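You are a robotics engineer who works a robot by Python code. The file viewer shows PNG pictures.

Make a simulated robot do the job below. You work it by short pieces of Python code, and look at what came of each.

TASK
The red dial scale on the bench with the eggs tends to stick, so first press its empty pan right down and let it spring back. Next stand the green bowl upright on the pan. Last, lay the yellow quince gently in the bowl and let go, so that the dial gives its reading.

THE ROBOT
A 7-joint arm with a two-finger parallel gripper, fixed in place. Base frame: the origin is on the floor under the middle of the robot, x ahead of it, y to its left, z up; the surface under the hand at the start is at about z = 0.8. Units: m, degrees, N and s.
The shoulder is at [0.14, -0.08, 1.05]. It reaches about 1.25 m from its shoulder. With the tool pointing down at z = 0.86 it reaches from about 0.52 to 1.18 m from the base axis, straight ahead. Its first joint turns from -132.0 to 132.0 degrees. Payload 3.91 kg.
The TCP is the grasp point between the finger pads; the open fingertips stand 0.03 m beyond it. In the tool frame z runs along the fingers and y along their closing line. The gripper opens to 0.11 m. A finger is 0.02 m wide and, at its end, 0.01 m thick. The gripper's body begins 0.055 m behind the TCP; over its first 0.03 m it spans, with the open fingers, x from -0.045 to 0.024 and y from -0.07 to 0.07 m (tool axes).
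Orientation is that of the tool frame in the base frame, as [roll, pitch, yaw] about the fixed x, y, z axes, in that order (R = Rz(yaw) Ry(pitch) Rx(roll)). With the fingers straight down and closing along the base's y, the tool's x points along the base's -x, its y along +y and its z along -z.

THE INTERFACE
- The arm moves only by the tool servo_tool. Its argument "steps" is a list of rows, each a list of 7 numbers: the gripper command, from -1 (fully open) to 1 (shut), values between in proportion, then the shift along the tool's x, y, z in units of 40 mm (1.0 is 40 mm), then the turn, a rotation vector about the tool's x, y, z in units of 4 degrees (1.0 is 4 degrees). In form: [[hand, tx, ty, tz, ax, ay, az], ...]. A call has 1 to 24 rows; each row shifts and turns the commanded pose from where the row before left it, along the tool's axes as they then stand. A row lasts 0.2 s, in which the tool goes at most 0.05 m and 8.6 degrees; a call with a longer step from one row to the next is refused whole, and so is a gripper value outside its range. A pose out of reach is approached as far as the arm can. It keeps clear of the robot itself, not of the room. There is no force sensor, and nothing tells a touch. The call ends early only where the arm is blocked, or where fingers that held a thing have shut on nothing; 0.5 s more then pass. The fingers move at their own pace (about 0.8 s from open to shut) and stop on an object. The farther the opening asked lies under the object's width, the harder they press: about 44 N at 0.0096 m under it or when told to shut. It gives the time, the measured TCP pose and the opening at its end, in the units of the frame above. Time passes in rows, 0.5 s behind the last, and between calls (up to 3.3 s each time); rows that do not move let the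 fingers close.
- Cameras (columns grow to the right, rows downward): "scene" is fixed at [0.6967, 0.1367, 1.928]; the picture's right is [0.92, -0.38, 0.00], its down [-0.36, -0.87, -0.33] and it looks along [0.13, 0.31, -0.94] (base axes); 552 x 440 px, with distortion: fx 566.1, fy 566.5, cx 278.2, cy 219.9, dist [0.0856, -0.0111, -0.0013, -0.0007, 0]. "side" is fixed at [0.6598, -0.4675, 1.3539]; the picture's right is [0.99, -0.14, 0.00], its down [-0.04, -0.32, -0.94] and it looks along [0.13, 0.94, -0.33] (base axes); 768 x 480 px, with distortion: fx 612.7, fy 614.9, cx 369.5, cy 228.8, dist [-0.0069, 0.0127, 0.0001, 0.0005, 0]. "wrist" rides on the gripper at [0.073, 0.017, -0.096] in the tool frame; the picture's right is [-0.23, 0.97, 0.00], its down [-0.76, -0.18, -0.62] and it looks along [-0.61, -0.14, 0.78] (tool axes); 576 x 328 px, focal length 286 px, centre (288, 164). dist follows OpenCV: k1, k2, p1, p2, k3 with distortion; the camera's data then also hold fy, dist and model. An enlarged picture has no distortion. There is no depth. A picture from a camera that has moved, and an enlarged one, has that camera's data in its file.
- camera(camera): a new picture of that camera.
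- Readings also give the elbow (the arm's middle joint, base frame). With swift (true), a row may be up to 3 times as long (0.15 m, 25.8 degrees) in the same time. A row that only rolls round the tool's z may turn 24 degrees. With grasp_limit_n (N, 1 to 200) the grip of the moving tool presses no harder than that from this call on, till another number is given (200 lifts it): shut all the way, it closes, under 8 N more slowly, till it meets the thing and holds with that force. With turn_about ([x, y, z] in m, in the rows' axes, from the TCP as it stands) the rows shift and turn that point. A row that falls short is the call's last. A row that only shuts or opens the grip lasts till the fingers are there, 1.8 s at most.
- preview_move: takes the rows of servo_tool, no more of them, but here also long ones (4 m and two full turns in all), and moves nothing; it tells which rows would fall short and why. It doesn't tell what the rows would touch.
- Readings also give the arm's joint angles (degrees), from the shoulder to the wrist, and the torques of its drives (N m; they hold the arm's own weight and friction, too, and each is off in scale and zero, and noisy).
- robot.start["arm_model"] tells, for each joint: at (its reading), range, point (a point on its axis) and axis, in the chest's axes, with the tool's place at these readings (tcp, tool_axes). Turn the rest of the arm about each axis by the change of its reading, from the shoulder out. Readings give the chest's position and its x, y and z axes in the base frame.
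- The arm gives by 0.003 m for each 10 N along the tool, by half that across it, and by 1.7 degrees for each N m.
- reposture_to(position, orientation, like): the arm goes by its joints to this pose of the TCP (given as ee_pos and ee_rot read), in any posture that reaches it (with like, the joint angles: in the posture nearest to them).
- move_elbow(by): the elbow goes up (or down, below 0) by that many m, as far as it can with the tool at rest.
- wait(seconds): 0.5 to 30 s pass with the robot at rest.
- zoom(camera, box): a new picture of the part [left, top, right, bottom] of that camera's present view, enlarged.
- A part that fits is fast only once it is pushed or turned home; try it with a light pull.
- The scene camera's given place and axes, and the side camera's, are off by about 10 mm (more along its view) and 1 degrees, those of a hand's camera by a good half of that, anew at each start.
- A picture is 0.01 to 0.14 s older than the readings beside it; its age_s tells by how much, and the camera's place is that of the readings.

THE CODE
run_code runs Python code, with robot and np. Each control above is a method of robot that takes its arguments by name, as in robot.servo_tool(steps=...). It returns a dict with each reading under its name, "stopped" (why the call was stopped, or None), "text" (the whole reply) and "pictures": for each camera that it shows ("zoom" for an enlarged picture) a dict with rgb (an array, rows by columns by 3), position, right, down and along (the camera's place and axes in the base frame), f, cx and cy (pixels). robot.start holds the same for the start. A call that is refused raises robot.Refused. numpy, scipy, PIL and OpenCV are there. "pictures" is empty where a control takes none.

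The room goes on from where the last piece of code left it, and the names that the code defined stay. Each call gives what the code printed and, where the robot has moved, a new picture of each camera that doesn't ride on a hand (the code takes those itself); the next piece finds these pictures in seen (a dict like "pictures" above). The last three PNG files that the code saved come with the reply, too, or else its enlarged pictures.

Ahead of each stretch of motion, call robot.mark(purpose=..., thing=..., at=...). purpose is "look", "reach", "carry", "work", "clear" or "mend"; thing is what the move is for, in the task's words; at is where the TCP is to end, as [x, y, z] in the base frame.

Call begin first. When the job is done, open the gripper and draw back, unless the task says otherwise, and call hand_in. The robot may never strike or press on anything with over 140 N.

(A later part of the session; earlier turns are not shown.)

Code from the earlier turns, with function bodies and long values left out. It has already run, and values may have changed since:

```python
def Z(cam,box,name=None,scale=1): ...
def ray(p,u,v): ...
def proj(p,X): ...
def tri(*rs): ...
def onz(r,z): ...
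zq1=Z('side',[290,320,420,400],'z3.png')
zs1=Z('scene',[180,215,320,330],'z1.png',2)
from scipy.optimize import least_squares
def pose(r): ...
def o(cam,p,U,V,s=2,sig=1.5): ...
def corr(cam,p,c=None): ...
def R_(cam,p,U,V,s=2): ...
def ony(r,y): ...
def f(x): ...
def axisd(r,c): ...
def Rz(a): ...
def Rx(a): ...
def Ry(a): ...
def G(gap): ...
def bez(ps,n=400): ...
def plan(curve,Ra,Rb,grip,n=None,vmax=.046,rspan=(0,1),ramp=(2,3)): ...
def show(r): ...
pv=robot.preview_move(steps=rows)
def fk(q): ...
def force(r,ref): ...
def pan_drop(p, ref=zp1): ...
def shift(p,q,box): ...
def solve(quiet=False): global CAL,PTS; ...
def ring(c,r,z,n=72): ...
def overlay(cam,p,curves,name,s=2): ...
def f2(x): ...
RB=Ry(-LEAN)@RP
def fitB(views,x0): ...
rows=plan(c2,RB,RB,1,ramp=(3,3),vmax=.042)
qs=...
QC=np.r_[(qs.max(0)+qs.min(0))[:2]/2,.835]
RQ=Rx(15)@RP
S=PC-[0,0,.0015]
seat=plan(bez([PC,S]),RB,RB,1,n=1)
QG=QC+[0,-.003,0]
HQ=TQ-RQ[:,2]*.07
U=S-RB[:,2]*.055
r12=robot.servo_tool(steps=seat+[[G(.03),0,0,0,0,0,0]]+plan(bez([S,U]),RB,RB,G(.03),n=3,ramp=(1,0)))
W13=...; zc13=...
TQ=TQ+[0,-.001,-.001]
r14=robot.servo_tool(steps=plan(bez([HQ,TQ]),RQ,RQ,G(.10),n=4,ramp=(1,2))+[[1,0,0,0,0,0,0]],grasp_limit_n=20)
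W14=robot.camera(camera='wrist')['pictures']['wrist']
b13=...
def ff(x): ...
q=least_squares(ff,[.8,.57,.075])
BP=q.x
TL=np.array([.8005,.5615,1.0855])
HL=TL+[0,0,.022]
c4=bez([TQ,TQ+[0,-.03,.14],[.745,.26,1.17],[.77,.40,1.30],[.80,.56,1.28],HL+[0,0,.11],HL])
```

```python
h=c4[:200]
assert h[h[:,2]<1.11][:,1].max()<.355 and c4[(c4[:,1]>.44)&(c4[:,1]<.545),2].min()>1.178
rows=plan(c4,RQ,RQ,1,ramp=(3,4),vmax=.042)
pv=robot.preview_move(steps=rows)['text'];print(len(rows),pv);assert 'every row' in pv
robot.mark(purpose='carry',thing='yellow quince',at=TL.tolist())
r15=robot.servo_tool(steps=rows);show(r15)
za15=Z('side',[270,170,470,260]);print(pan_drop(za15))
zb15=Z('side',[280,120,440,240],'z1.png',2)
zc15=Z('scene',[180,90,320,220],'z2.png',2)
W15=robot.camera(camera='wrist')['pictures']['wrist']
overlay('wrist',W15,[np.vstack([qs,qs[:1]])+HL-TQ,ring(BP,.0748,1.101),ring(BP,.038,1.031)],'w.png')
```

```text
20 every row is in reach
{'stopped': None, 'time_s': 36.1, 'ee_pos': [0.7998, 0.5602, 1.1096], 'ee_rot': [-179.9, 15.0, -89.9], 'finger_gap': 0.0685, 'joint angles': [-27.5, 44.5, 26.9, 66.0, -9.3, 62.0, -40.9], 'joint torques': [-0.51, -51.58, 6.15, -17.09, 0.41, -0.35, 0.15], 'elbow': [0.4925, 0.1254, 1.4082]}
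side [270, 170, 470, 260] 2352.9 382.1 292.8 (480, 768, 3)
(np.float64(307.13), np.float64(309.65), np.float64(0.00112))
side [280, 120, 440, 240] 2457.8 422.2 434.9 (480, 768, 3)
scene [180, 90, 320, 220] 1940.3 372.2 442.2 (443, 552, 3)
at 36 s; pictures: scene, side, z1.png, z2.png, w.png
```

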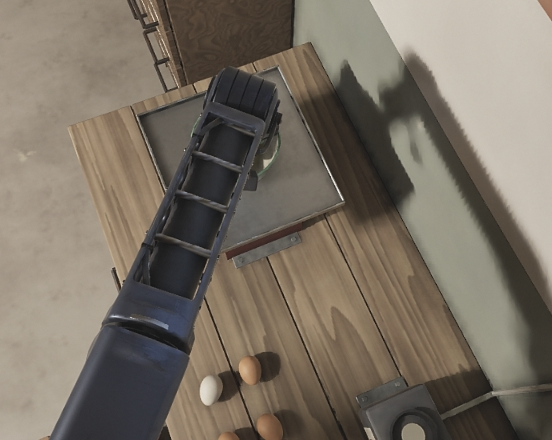

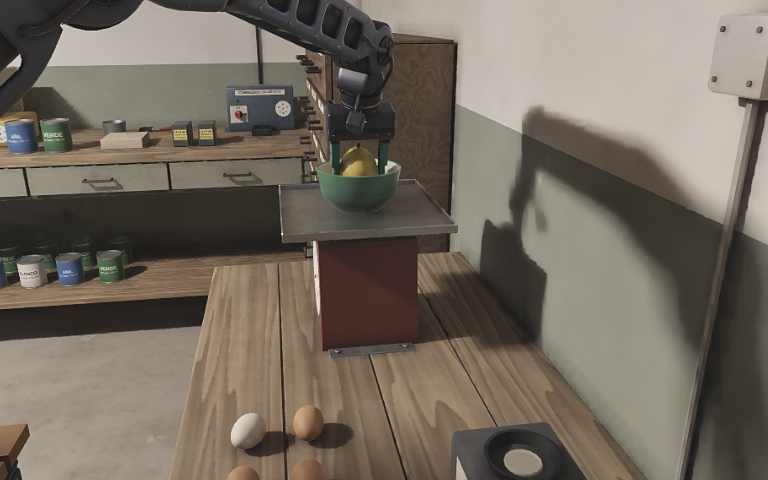

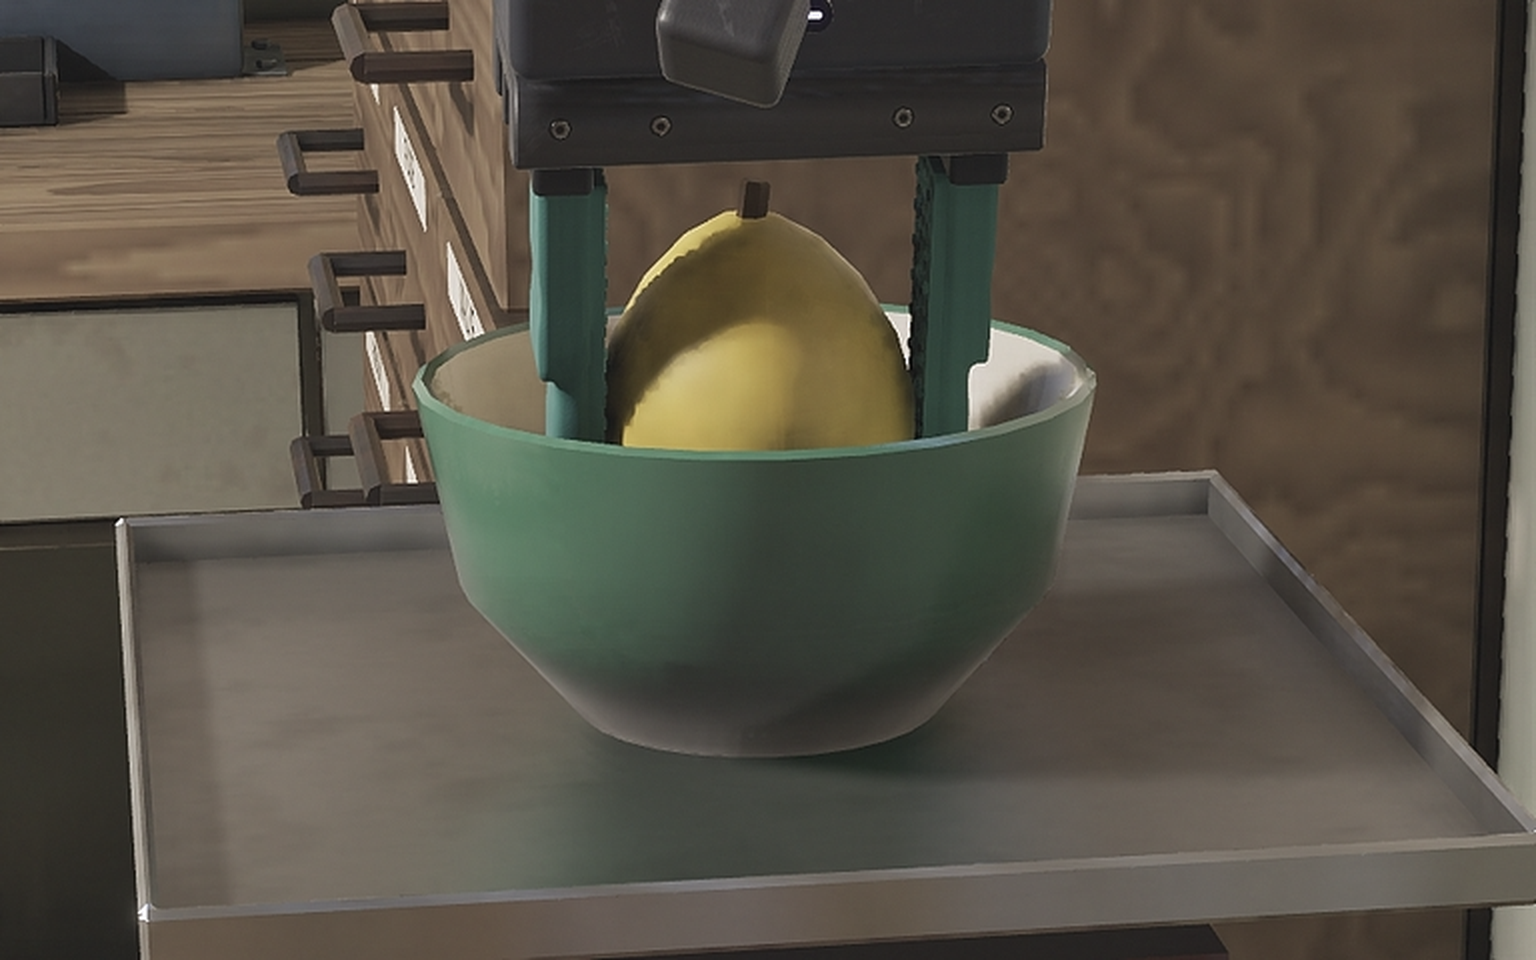

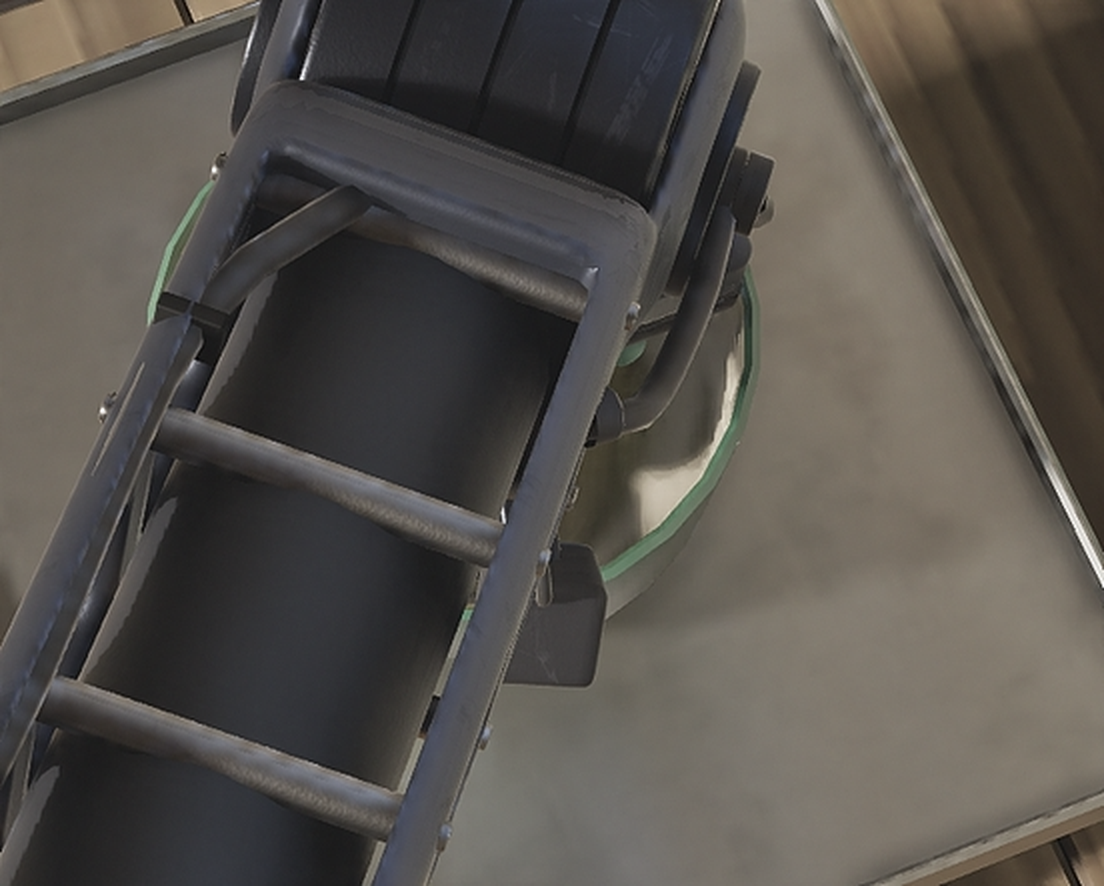

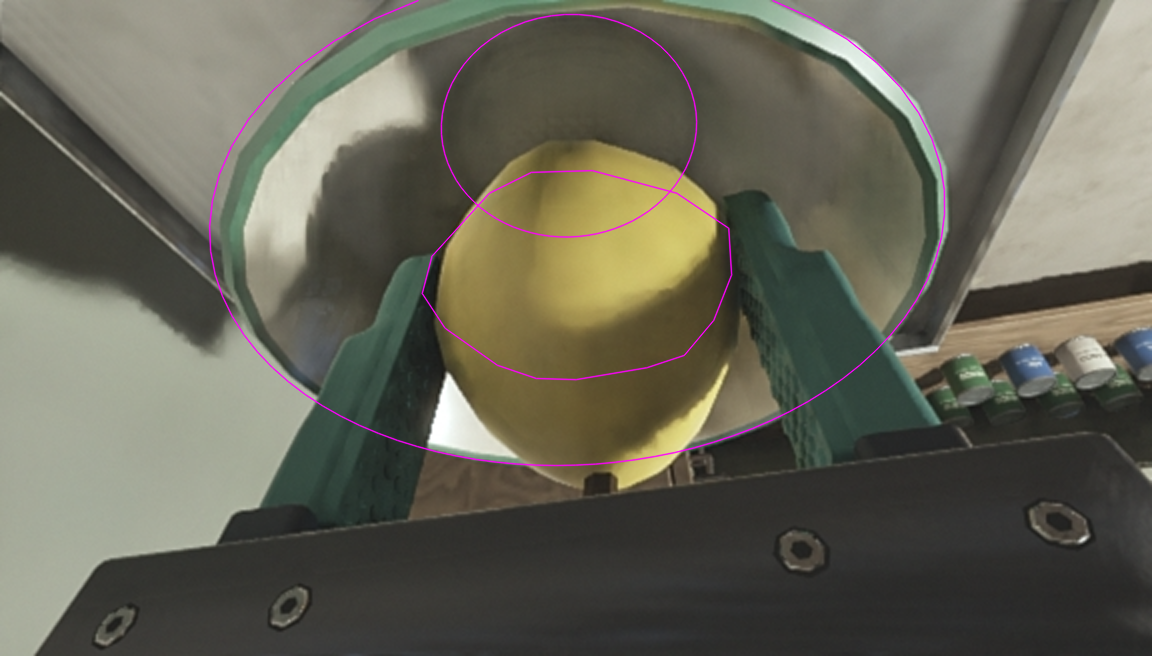

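```python
TL2=TL+[-.0007,0,-.001]
r16=robot.servo_tool(steps=plan(bez([HL,TL2]),RQ,RQ,1,n=7,ramp=(0,5)));show(r16)
PC=TL2
za16=Z('side',[270,170,470,260],'z1.png',2);print(pan_drop(za16))
W16=robot.camera(camera='wrist')['pictures']['wrist']
overlay('wrist',W16,[],'w.png')
```

```text
{'stopped': None, 'time_s': 37.8, 'ee_pos': [0.7984, 0.5613, 1.0856], 'ee_rot': [-179.9, 15.0, -89.9], 'finger_gap': 0.0685, 'joint angles': [-27.4, 45.1, 26.7, 67.7, -9.5, 59.8, -40.9], 'joint torques': [-0.42, -51.76, 5.99, -16.78, 0.46, -0.51, 0.14], 'elbow': [0.4946, 0.1269, 1.4001]}
side [270, 170, 470, 260] 2352.9 382.1 292.8 (480, 768, 3)
(np.float64(307.13), np.float64(309.65), np.float64(0.00112))
at 38 s; pictures: scene, side, z1.png, w.png
```

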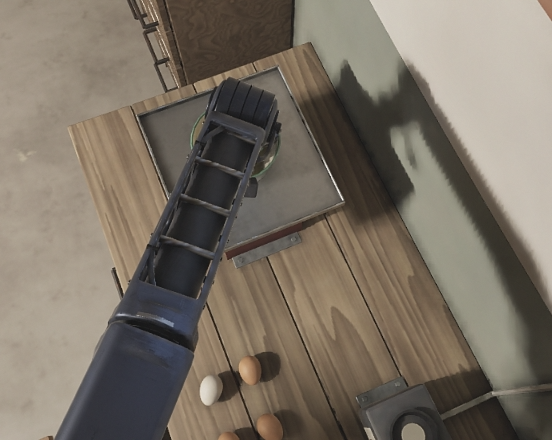

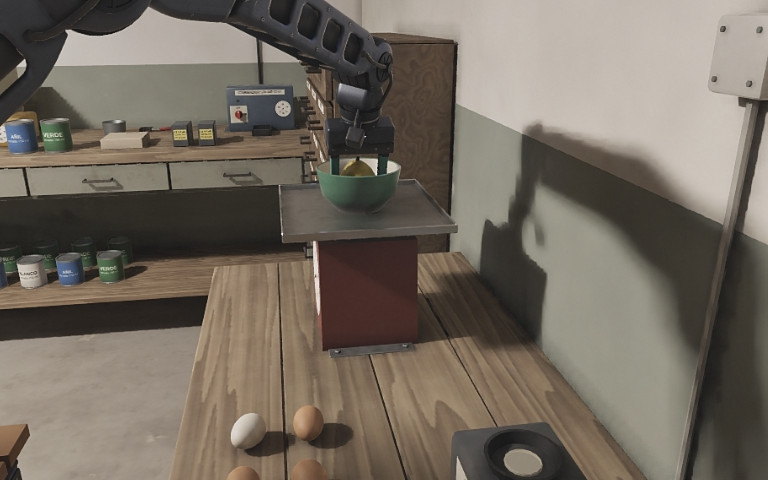

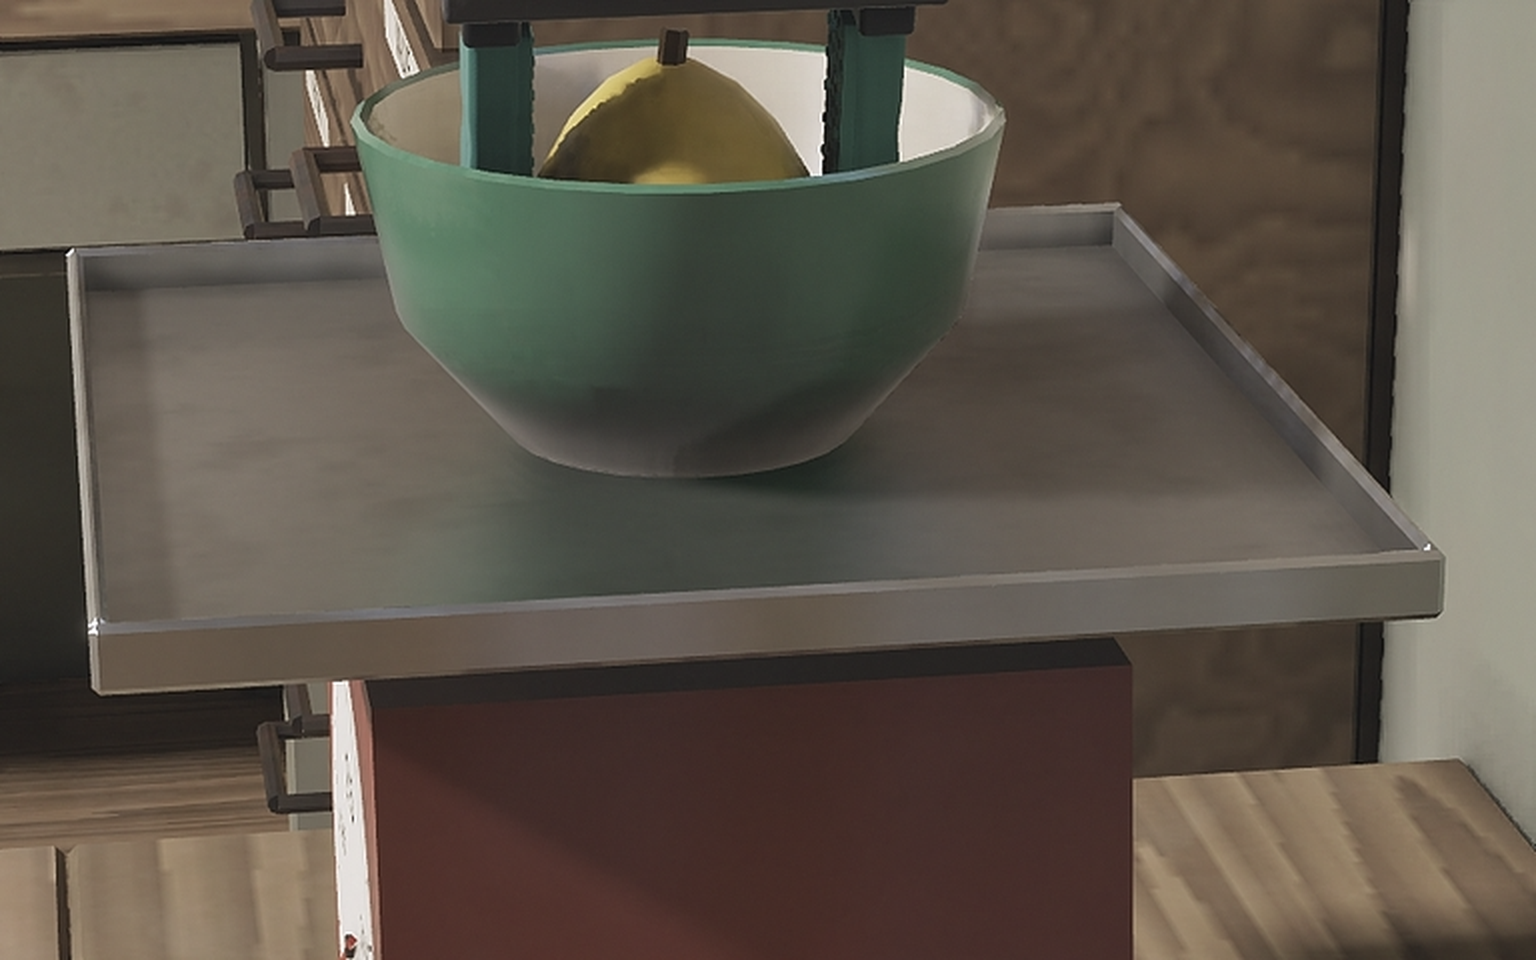

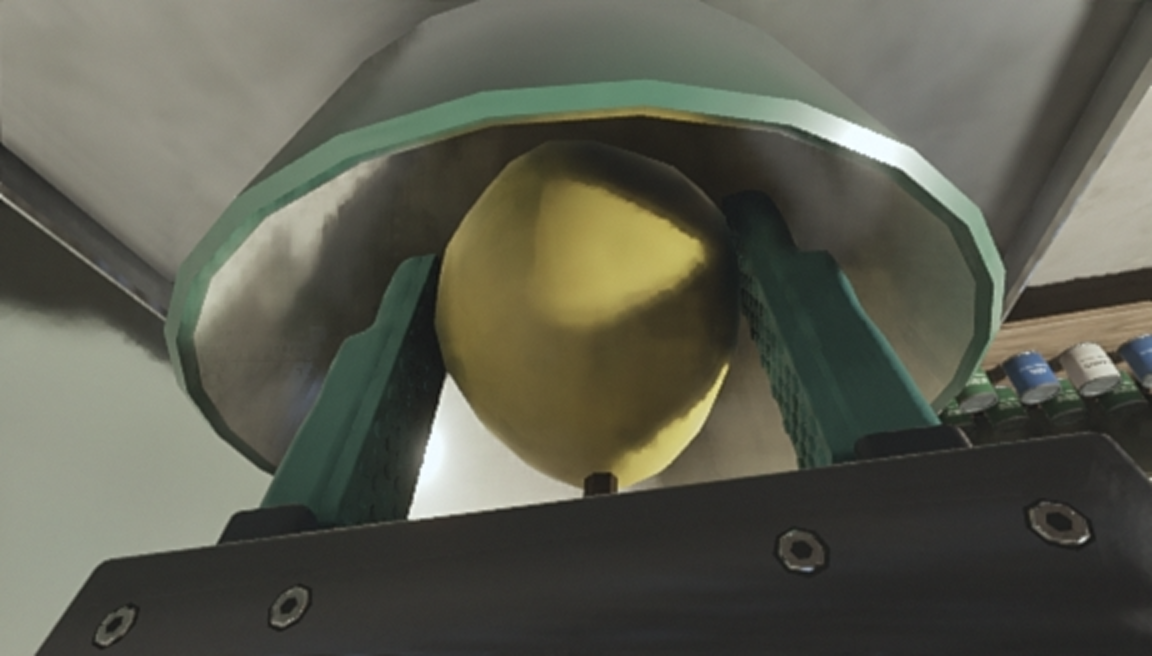

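```python
N_=PC-[0,0,.003]
r17=robot.servo_tool(steps=plan(bez([PC,N_]),RQ,RQ,1,n=2,ramp=(0,0)));show(r17)
PC=N_
za17=Z('side',[270,170,470,260],'z1.png',1);print(pan_drop(za17))
W17=robot.camera(camera='wrist')['pictures']['wrist']
overlay('wrist',W17,[],'w.png')
```

```text
{'stopped': None, 'time_s': 39.4, 'ee_pos': [0.7983, 0.5616, 1.0822], 'ee_rot': [-179.9, 15.1, -89.9], 'finger_gap': 0.0685, 'joint angles': [-27.3, 45.2, 26.7, 68.0, -9.5, 59.3, -41.0], 'joint torques': [-0.21, -50.72, 5.86, -15.3, 0.39, -0.34, 0.02], 'elbow': [0.4968, 0.1254, 1.4038]}
side [270, 170, 470, 260] 2352.9 382.1 292.8 (480, 768, 3)
(np.float64(307.13), np.float64(310.86), np.float64(0.00165))
at 39 s; pictures: scene, side, z1.png, w.png
```

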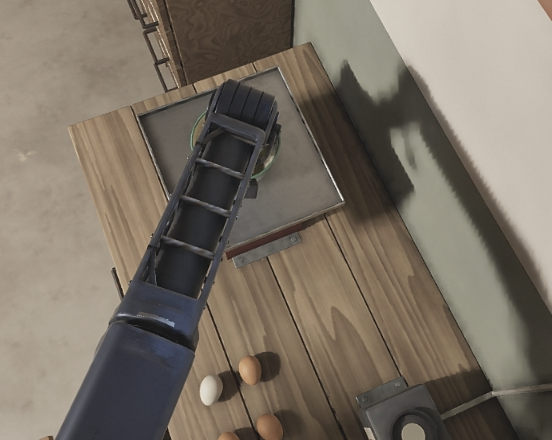

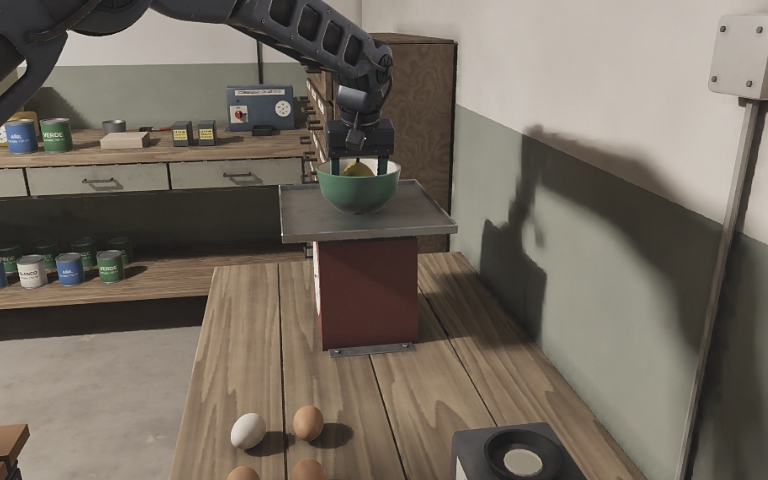

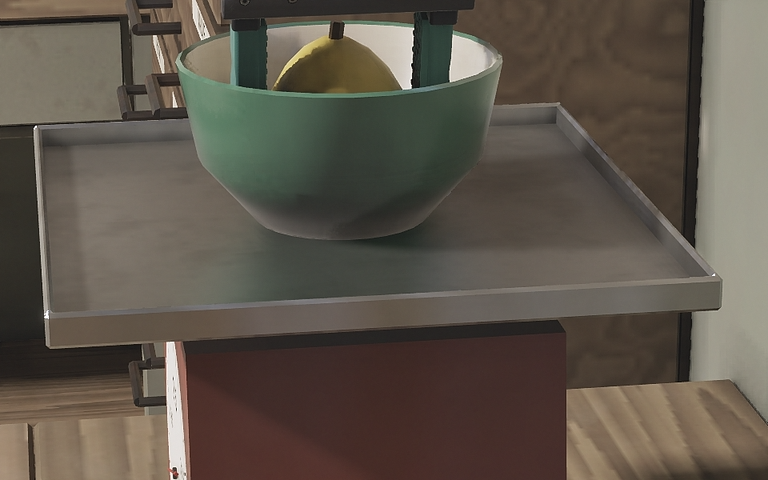

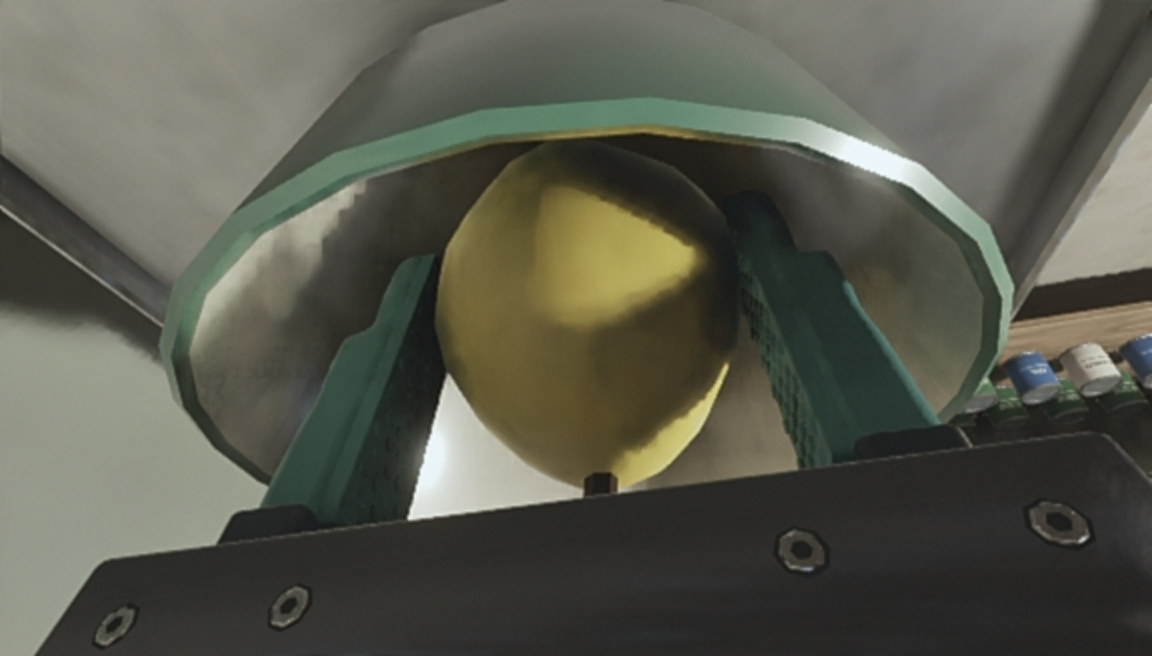

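```python
E=np.array([.73,.47,1.25])
c5=np.vstack([bez([PC,PC+[0,0,.06]],60),bez([PC+[0,0,.06],PC+[0,0,.15],E])])
rows=[[G(.079),0,0,0,0,0,0]]*2+plan(c5,RQ,RQ,lambda t:G(.079) if t<.12 else (G(.09) if t<.45 else -1),ramp=(3,2))
robot.mark(purpose='clear',thing='yellow quince',at=E.tolist())
r18=robot.servo_tool(steps=rows);show(r18)
za18=Z('side',[270,170,470,260]);print(pan_drop(za18))
zs18=Z('side',[250,130,480,370],'z1.png',2)
zc18=Z('scene',[180,90,320,220],'z2.png',1)
W18=robot.camera(camera='wrist')['pictures']['wrist']
overlay('wrist',W18,[],'w.png')
```

```text
{'stopped': None, 'time_s': 42.3, 'ee_pos': [0.7293, 0.471, 1.2504], 'ee_rot': [-179.7, 15.2, -89.9], 'finger_gap': 0.1097, 'joint angles': [-20.4, 28.0, 29.9, 77.5, -3.6, 66.6, -42.9], 'joint torques': [0.17, -39.05, 4.68, -16.33, 0.47, -0.19, 0.04], 'elbow': [0.4036, 0.0403, 1.5091]}
side [270, 170, 470, 260] 2352.9 382.1 292.8 (480, 768, 3)
(np.float64(307.13), np.float64(311.91), np.float64(0.00212))
side [250, 130, 480, 370] 1228.9 393.0 197.5 (480, 768, 3)
scene [180, 90, 320, 220] 1940.3 372.2 442.2 (443, 552, 3)
at 42 s; pictures: scene, side, z1.png, z2.png, w.png
```

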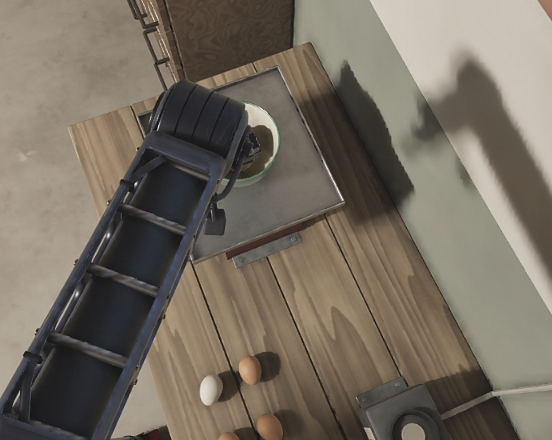

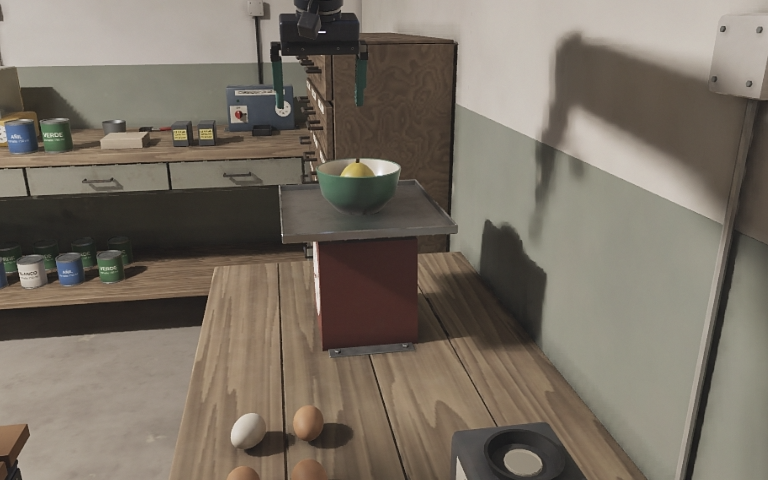

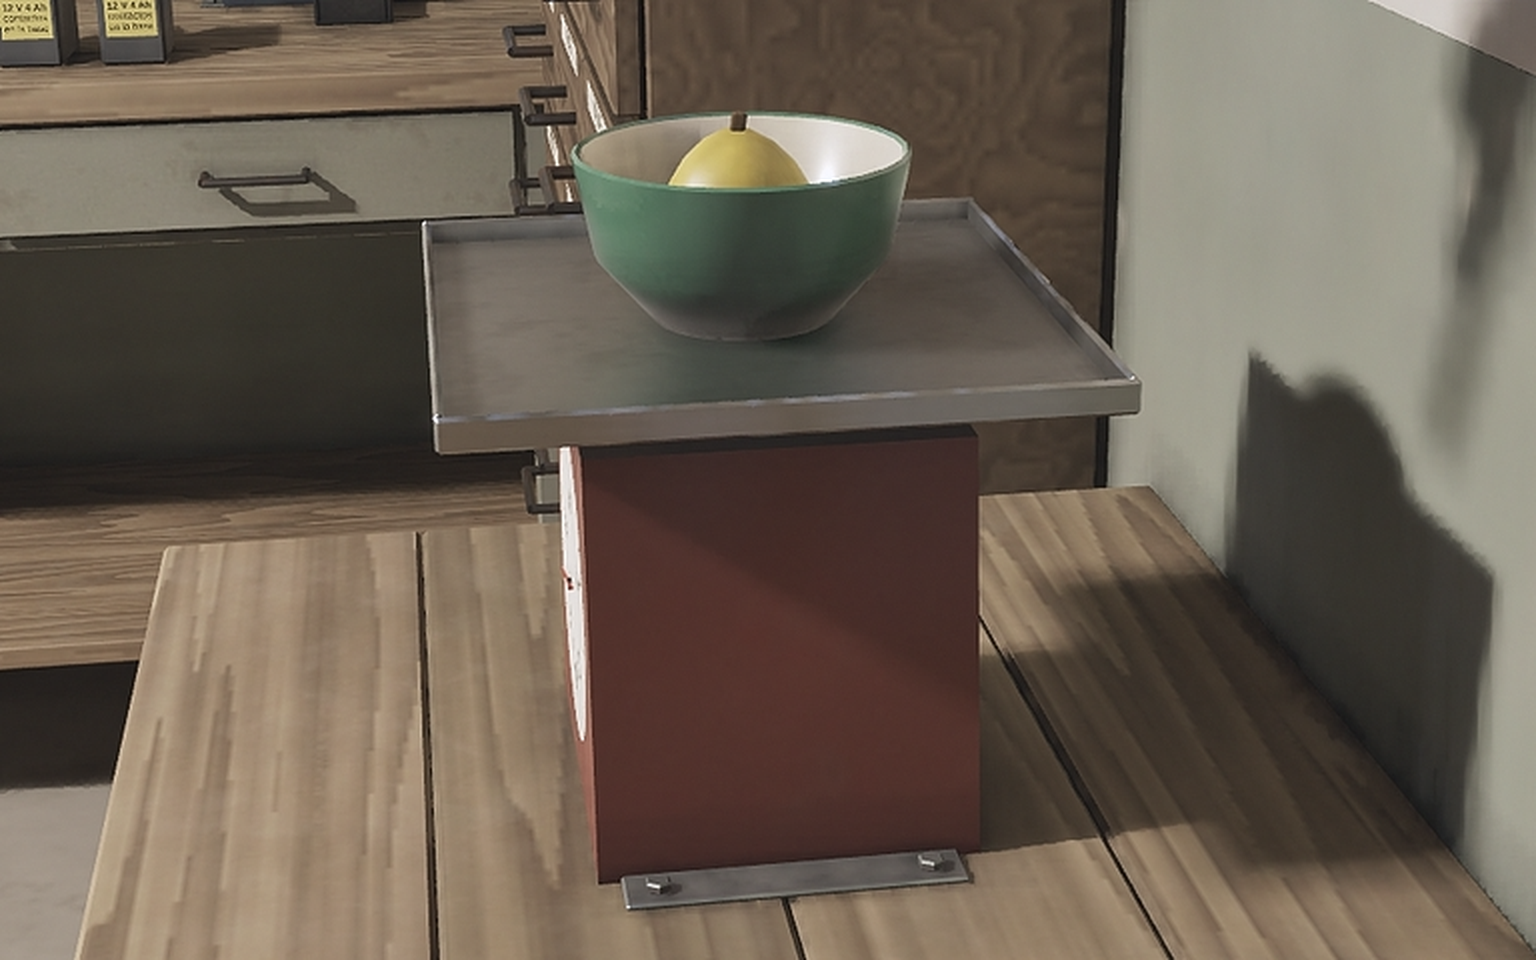

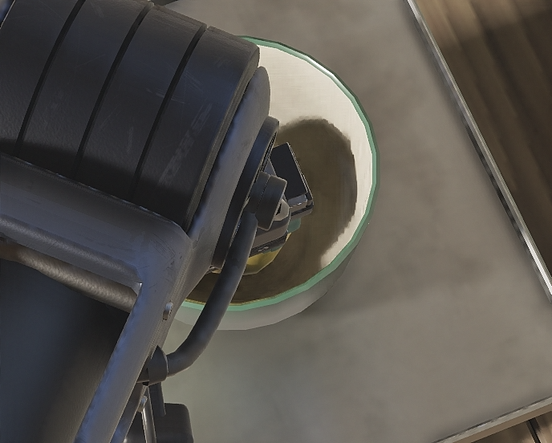

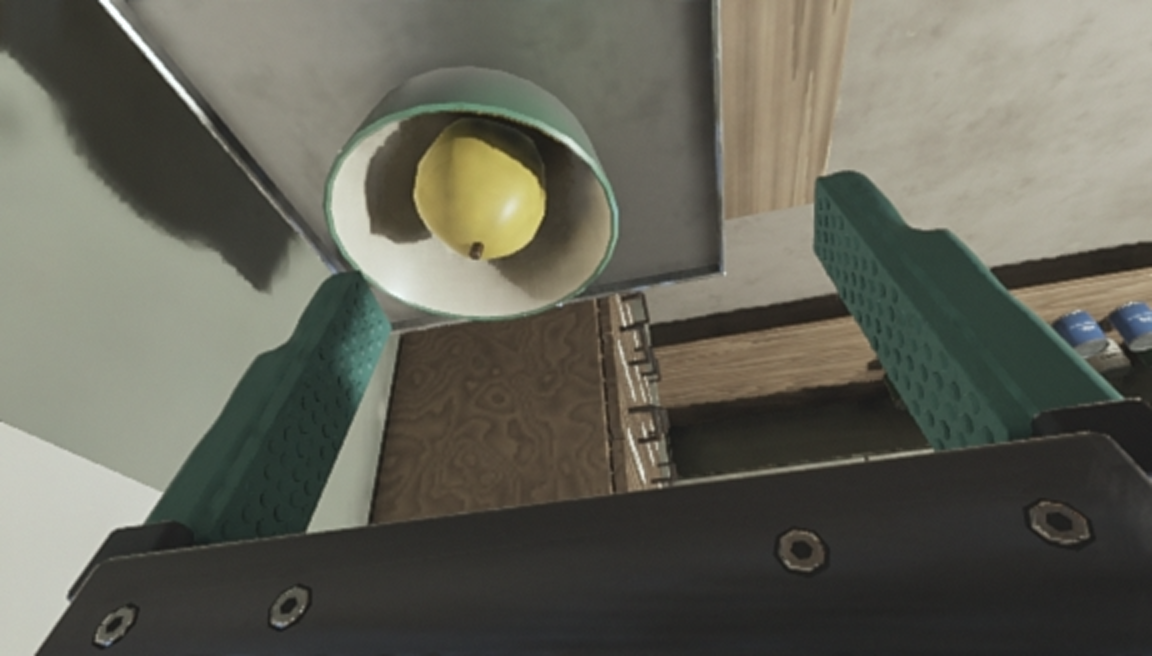

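Request:
hand_in()

```text
Handed in.
```

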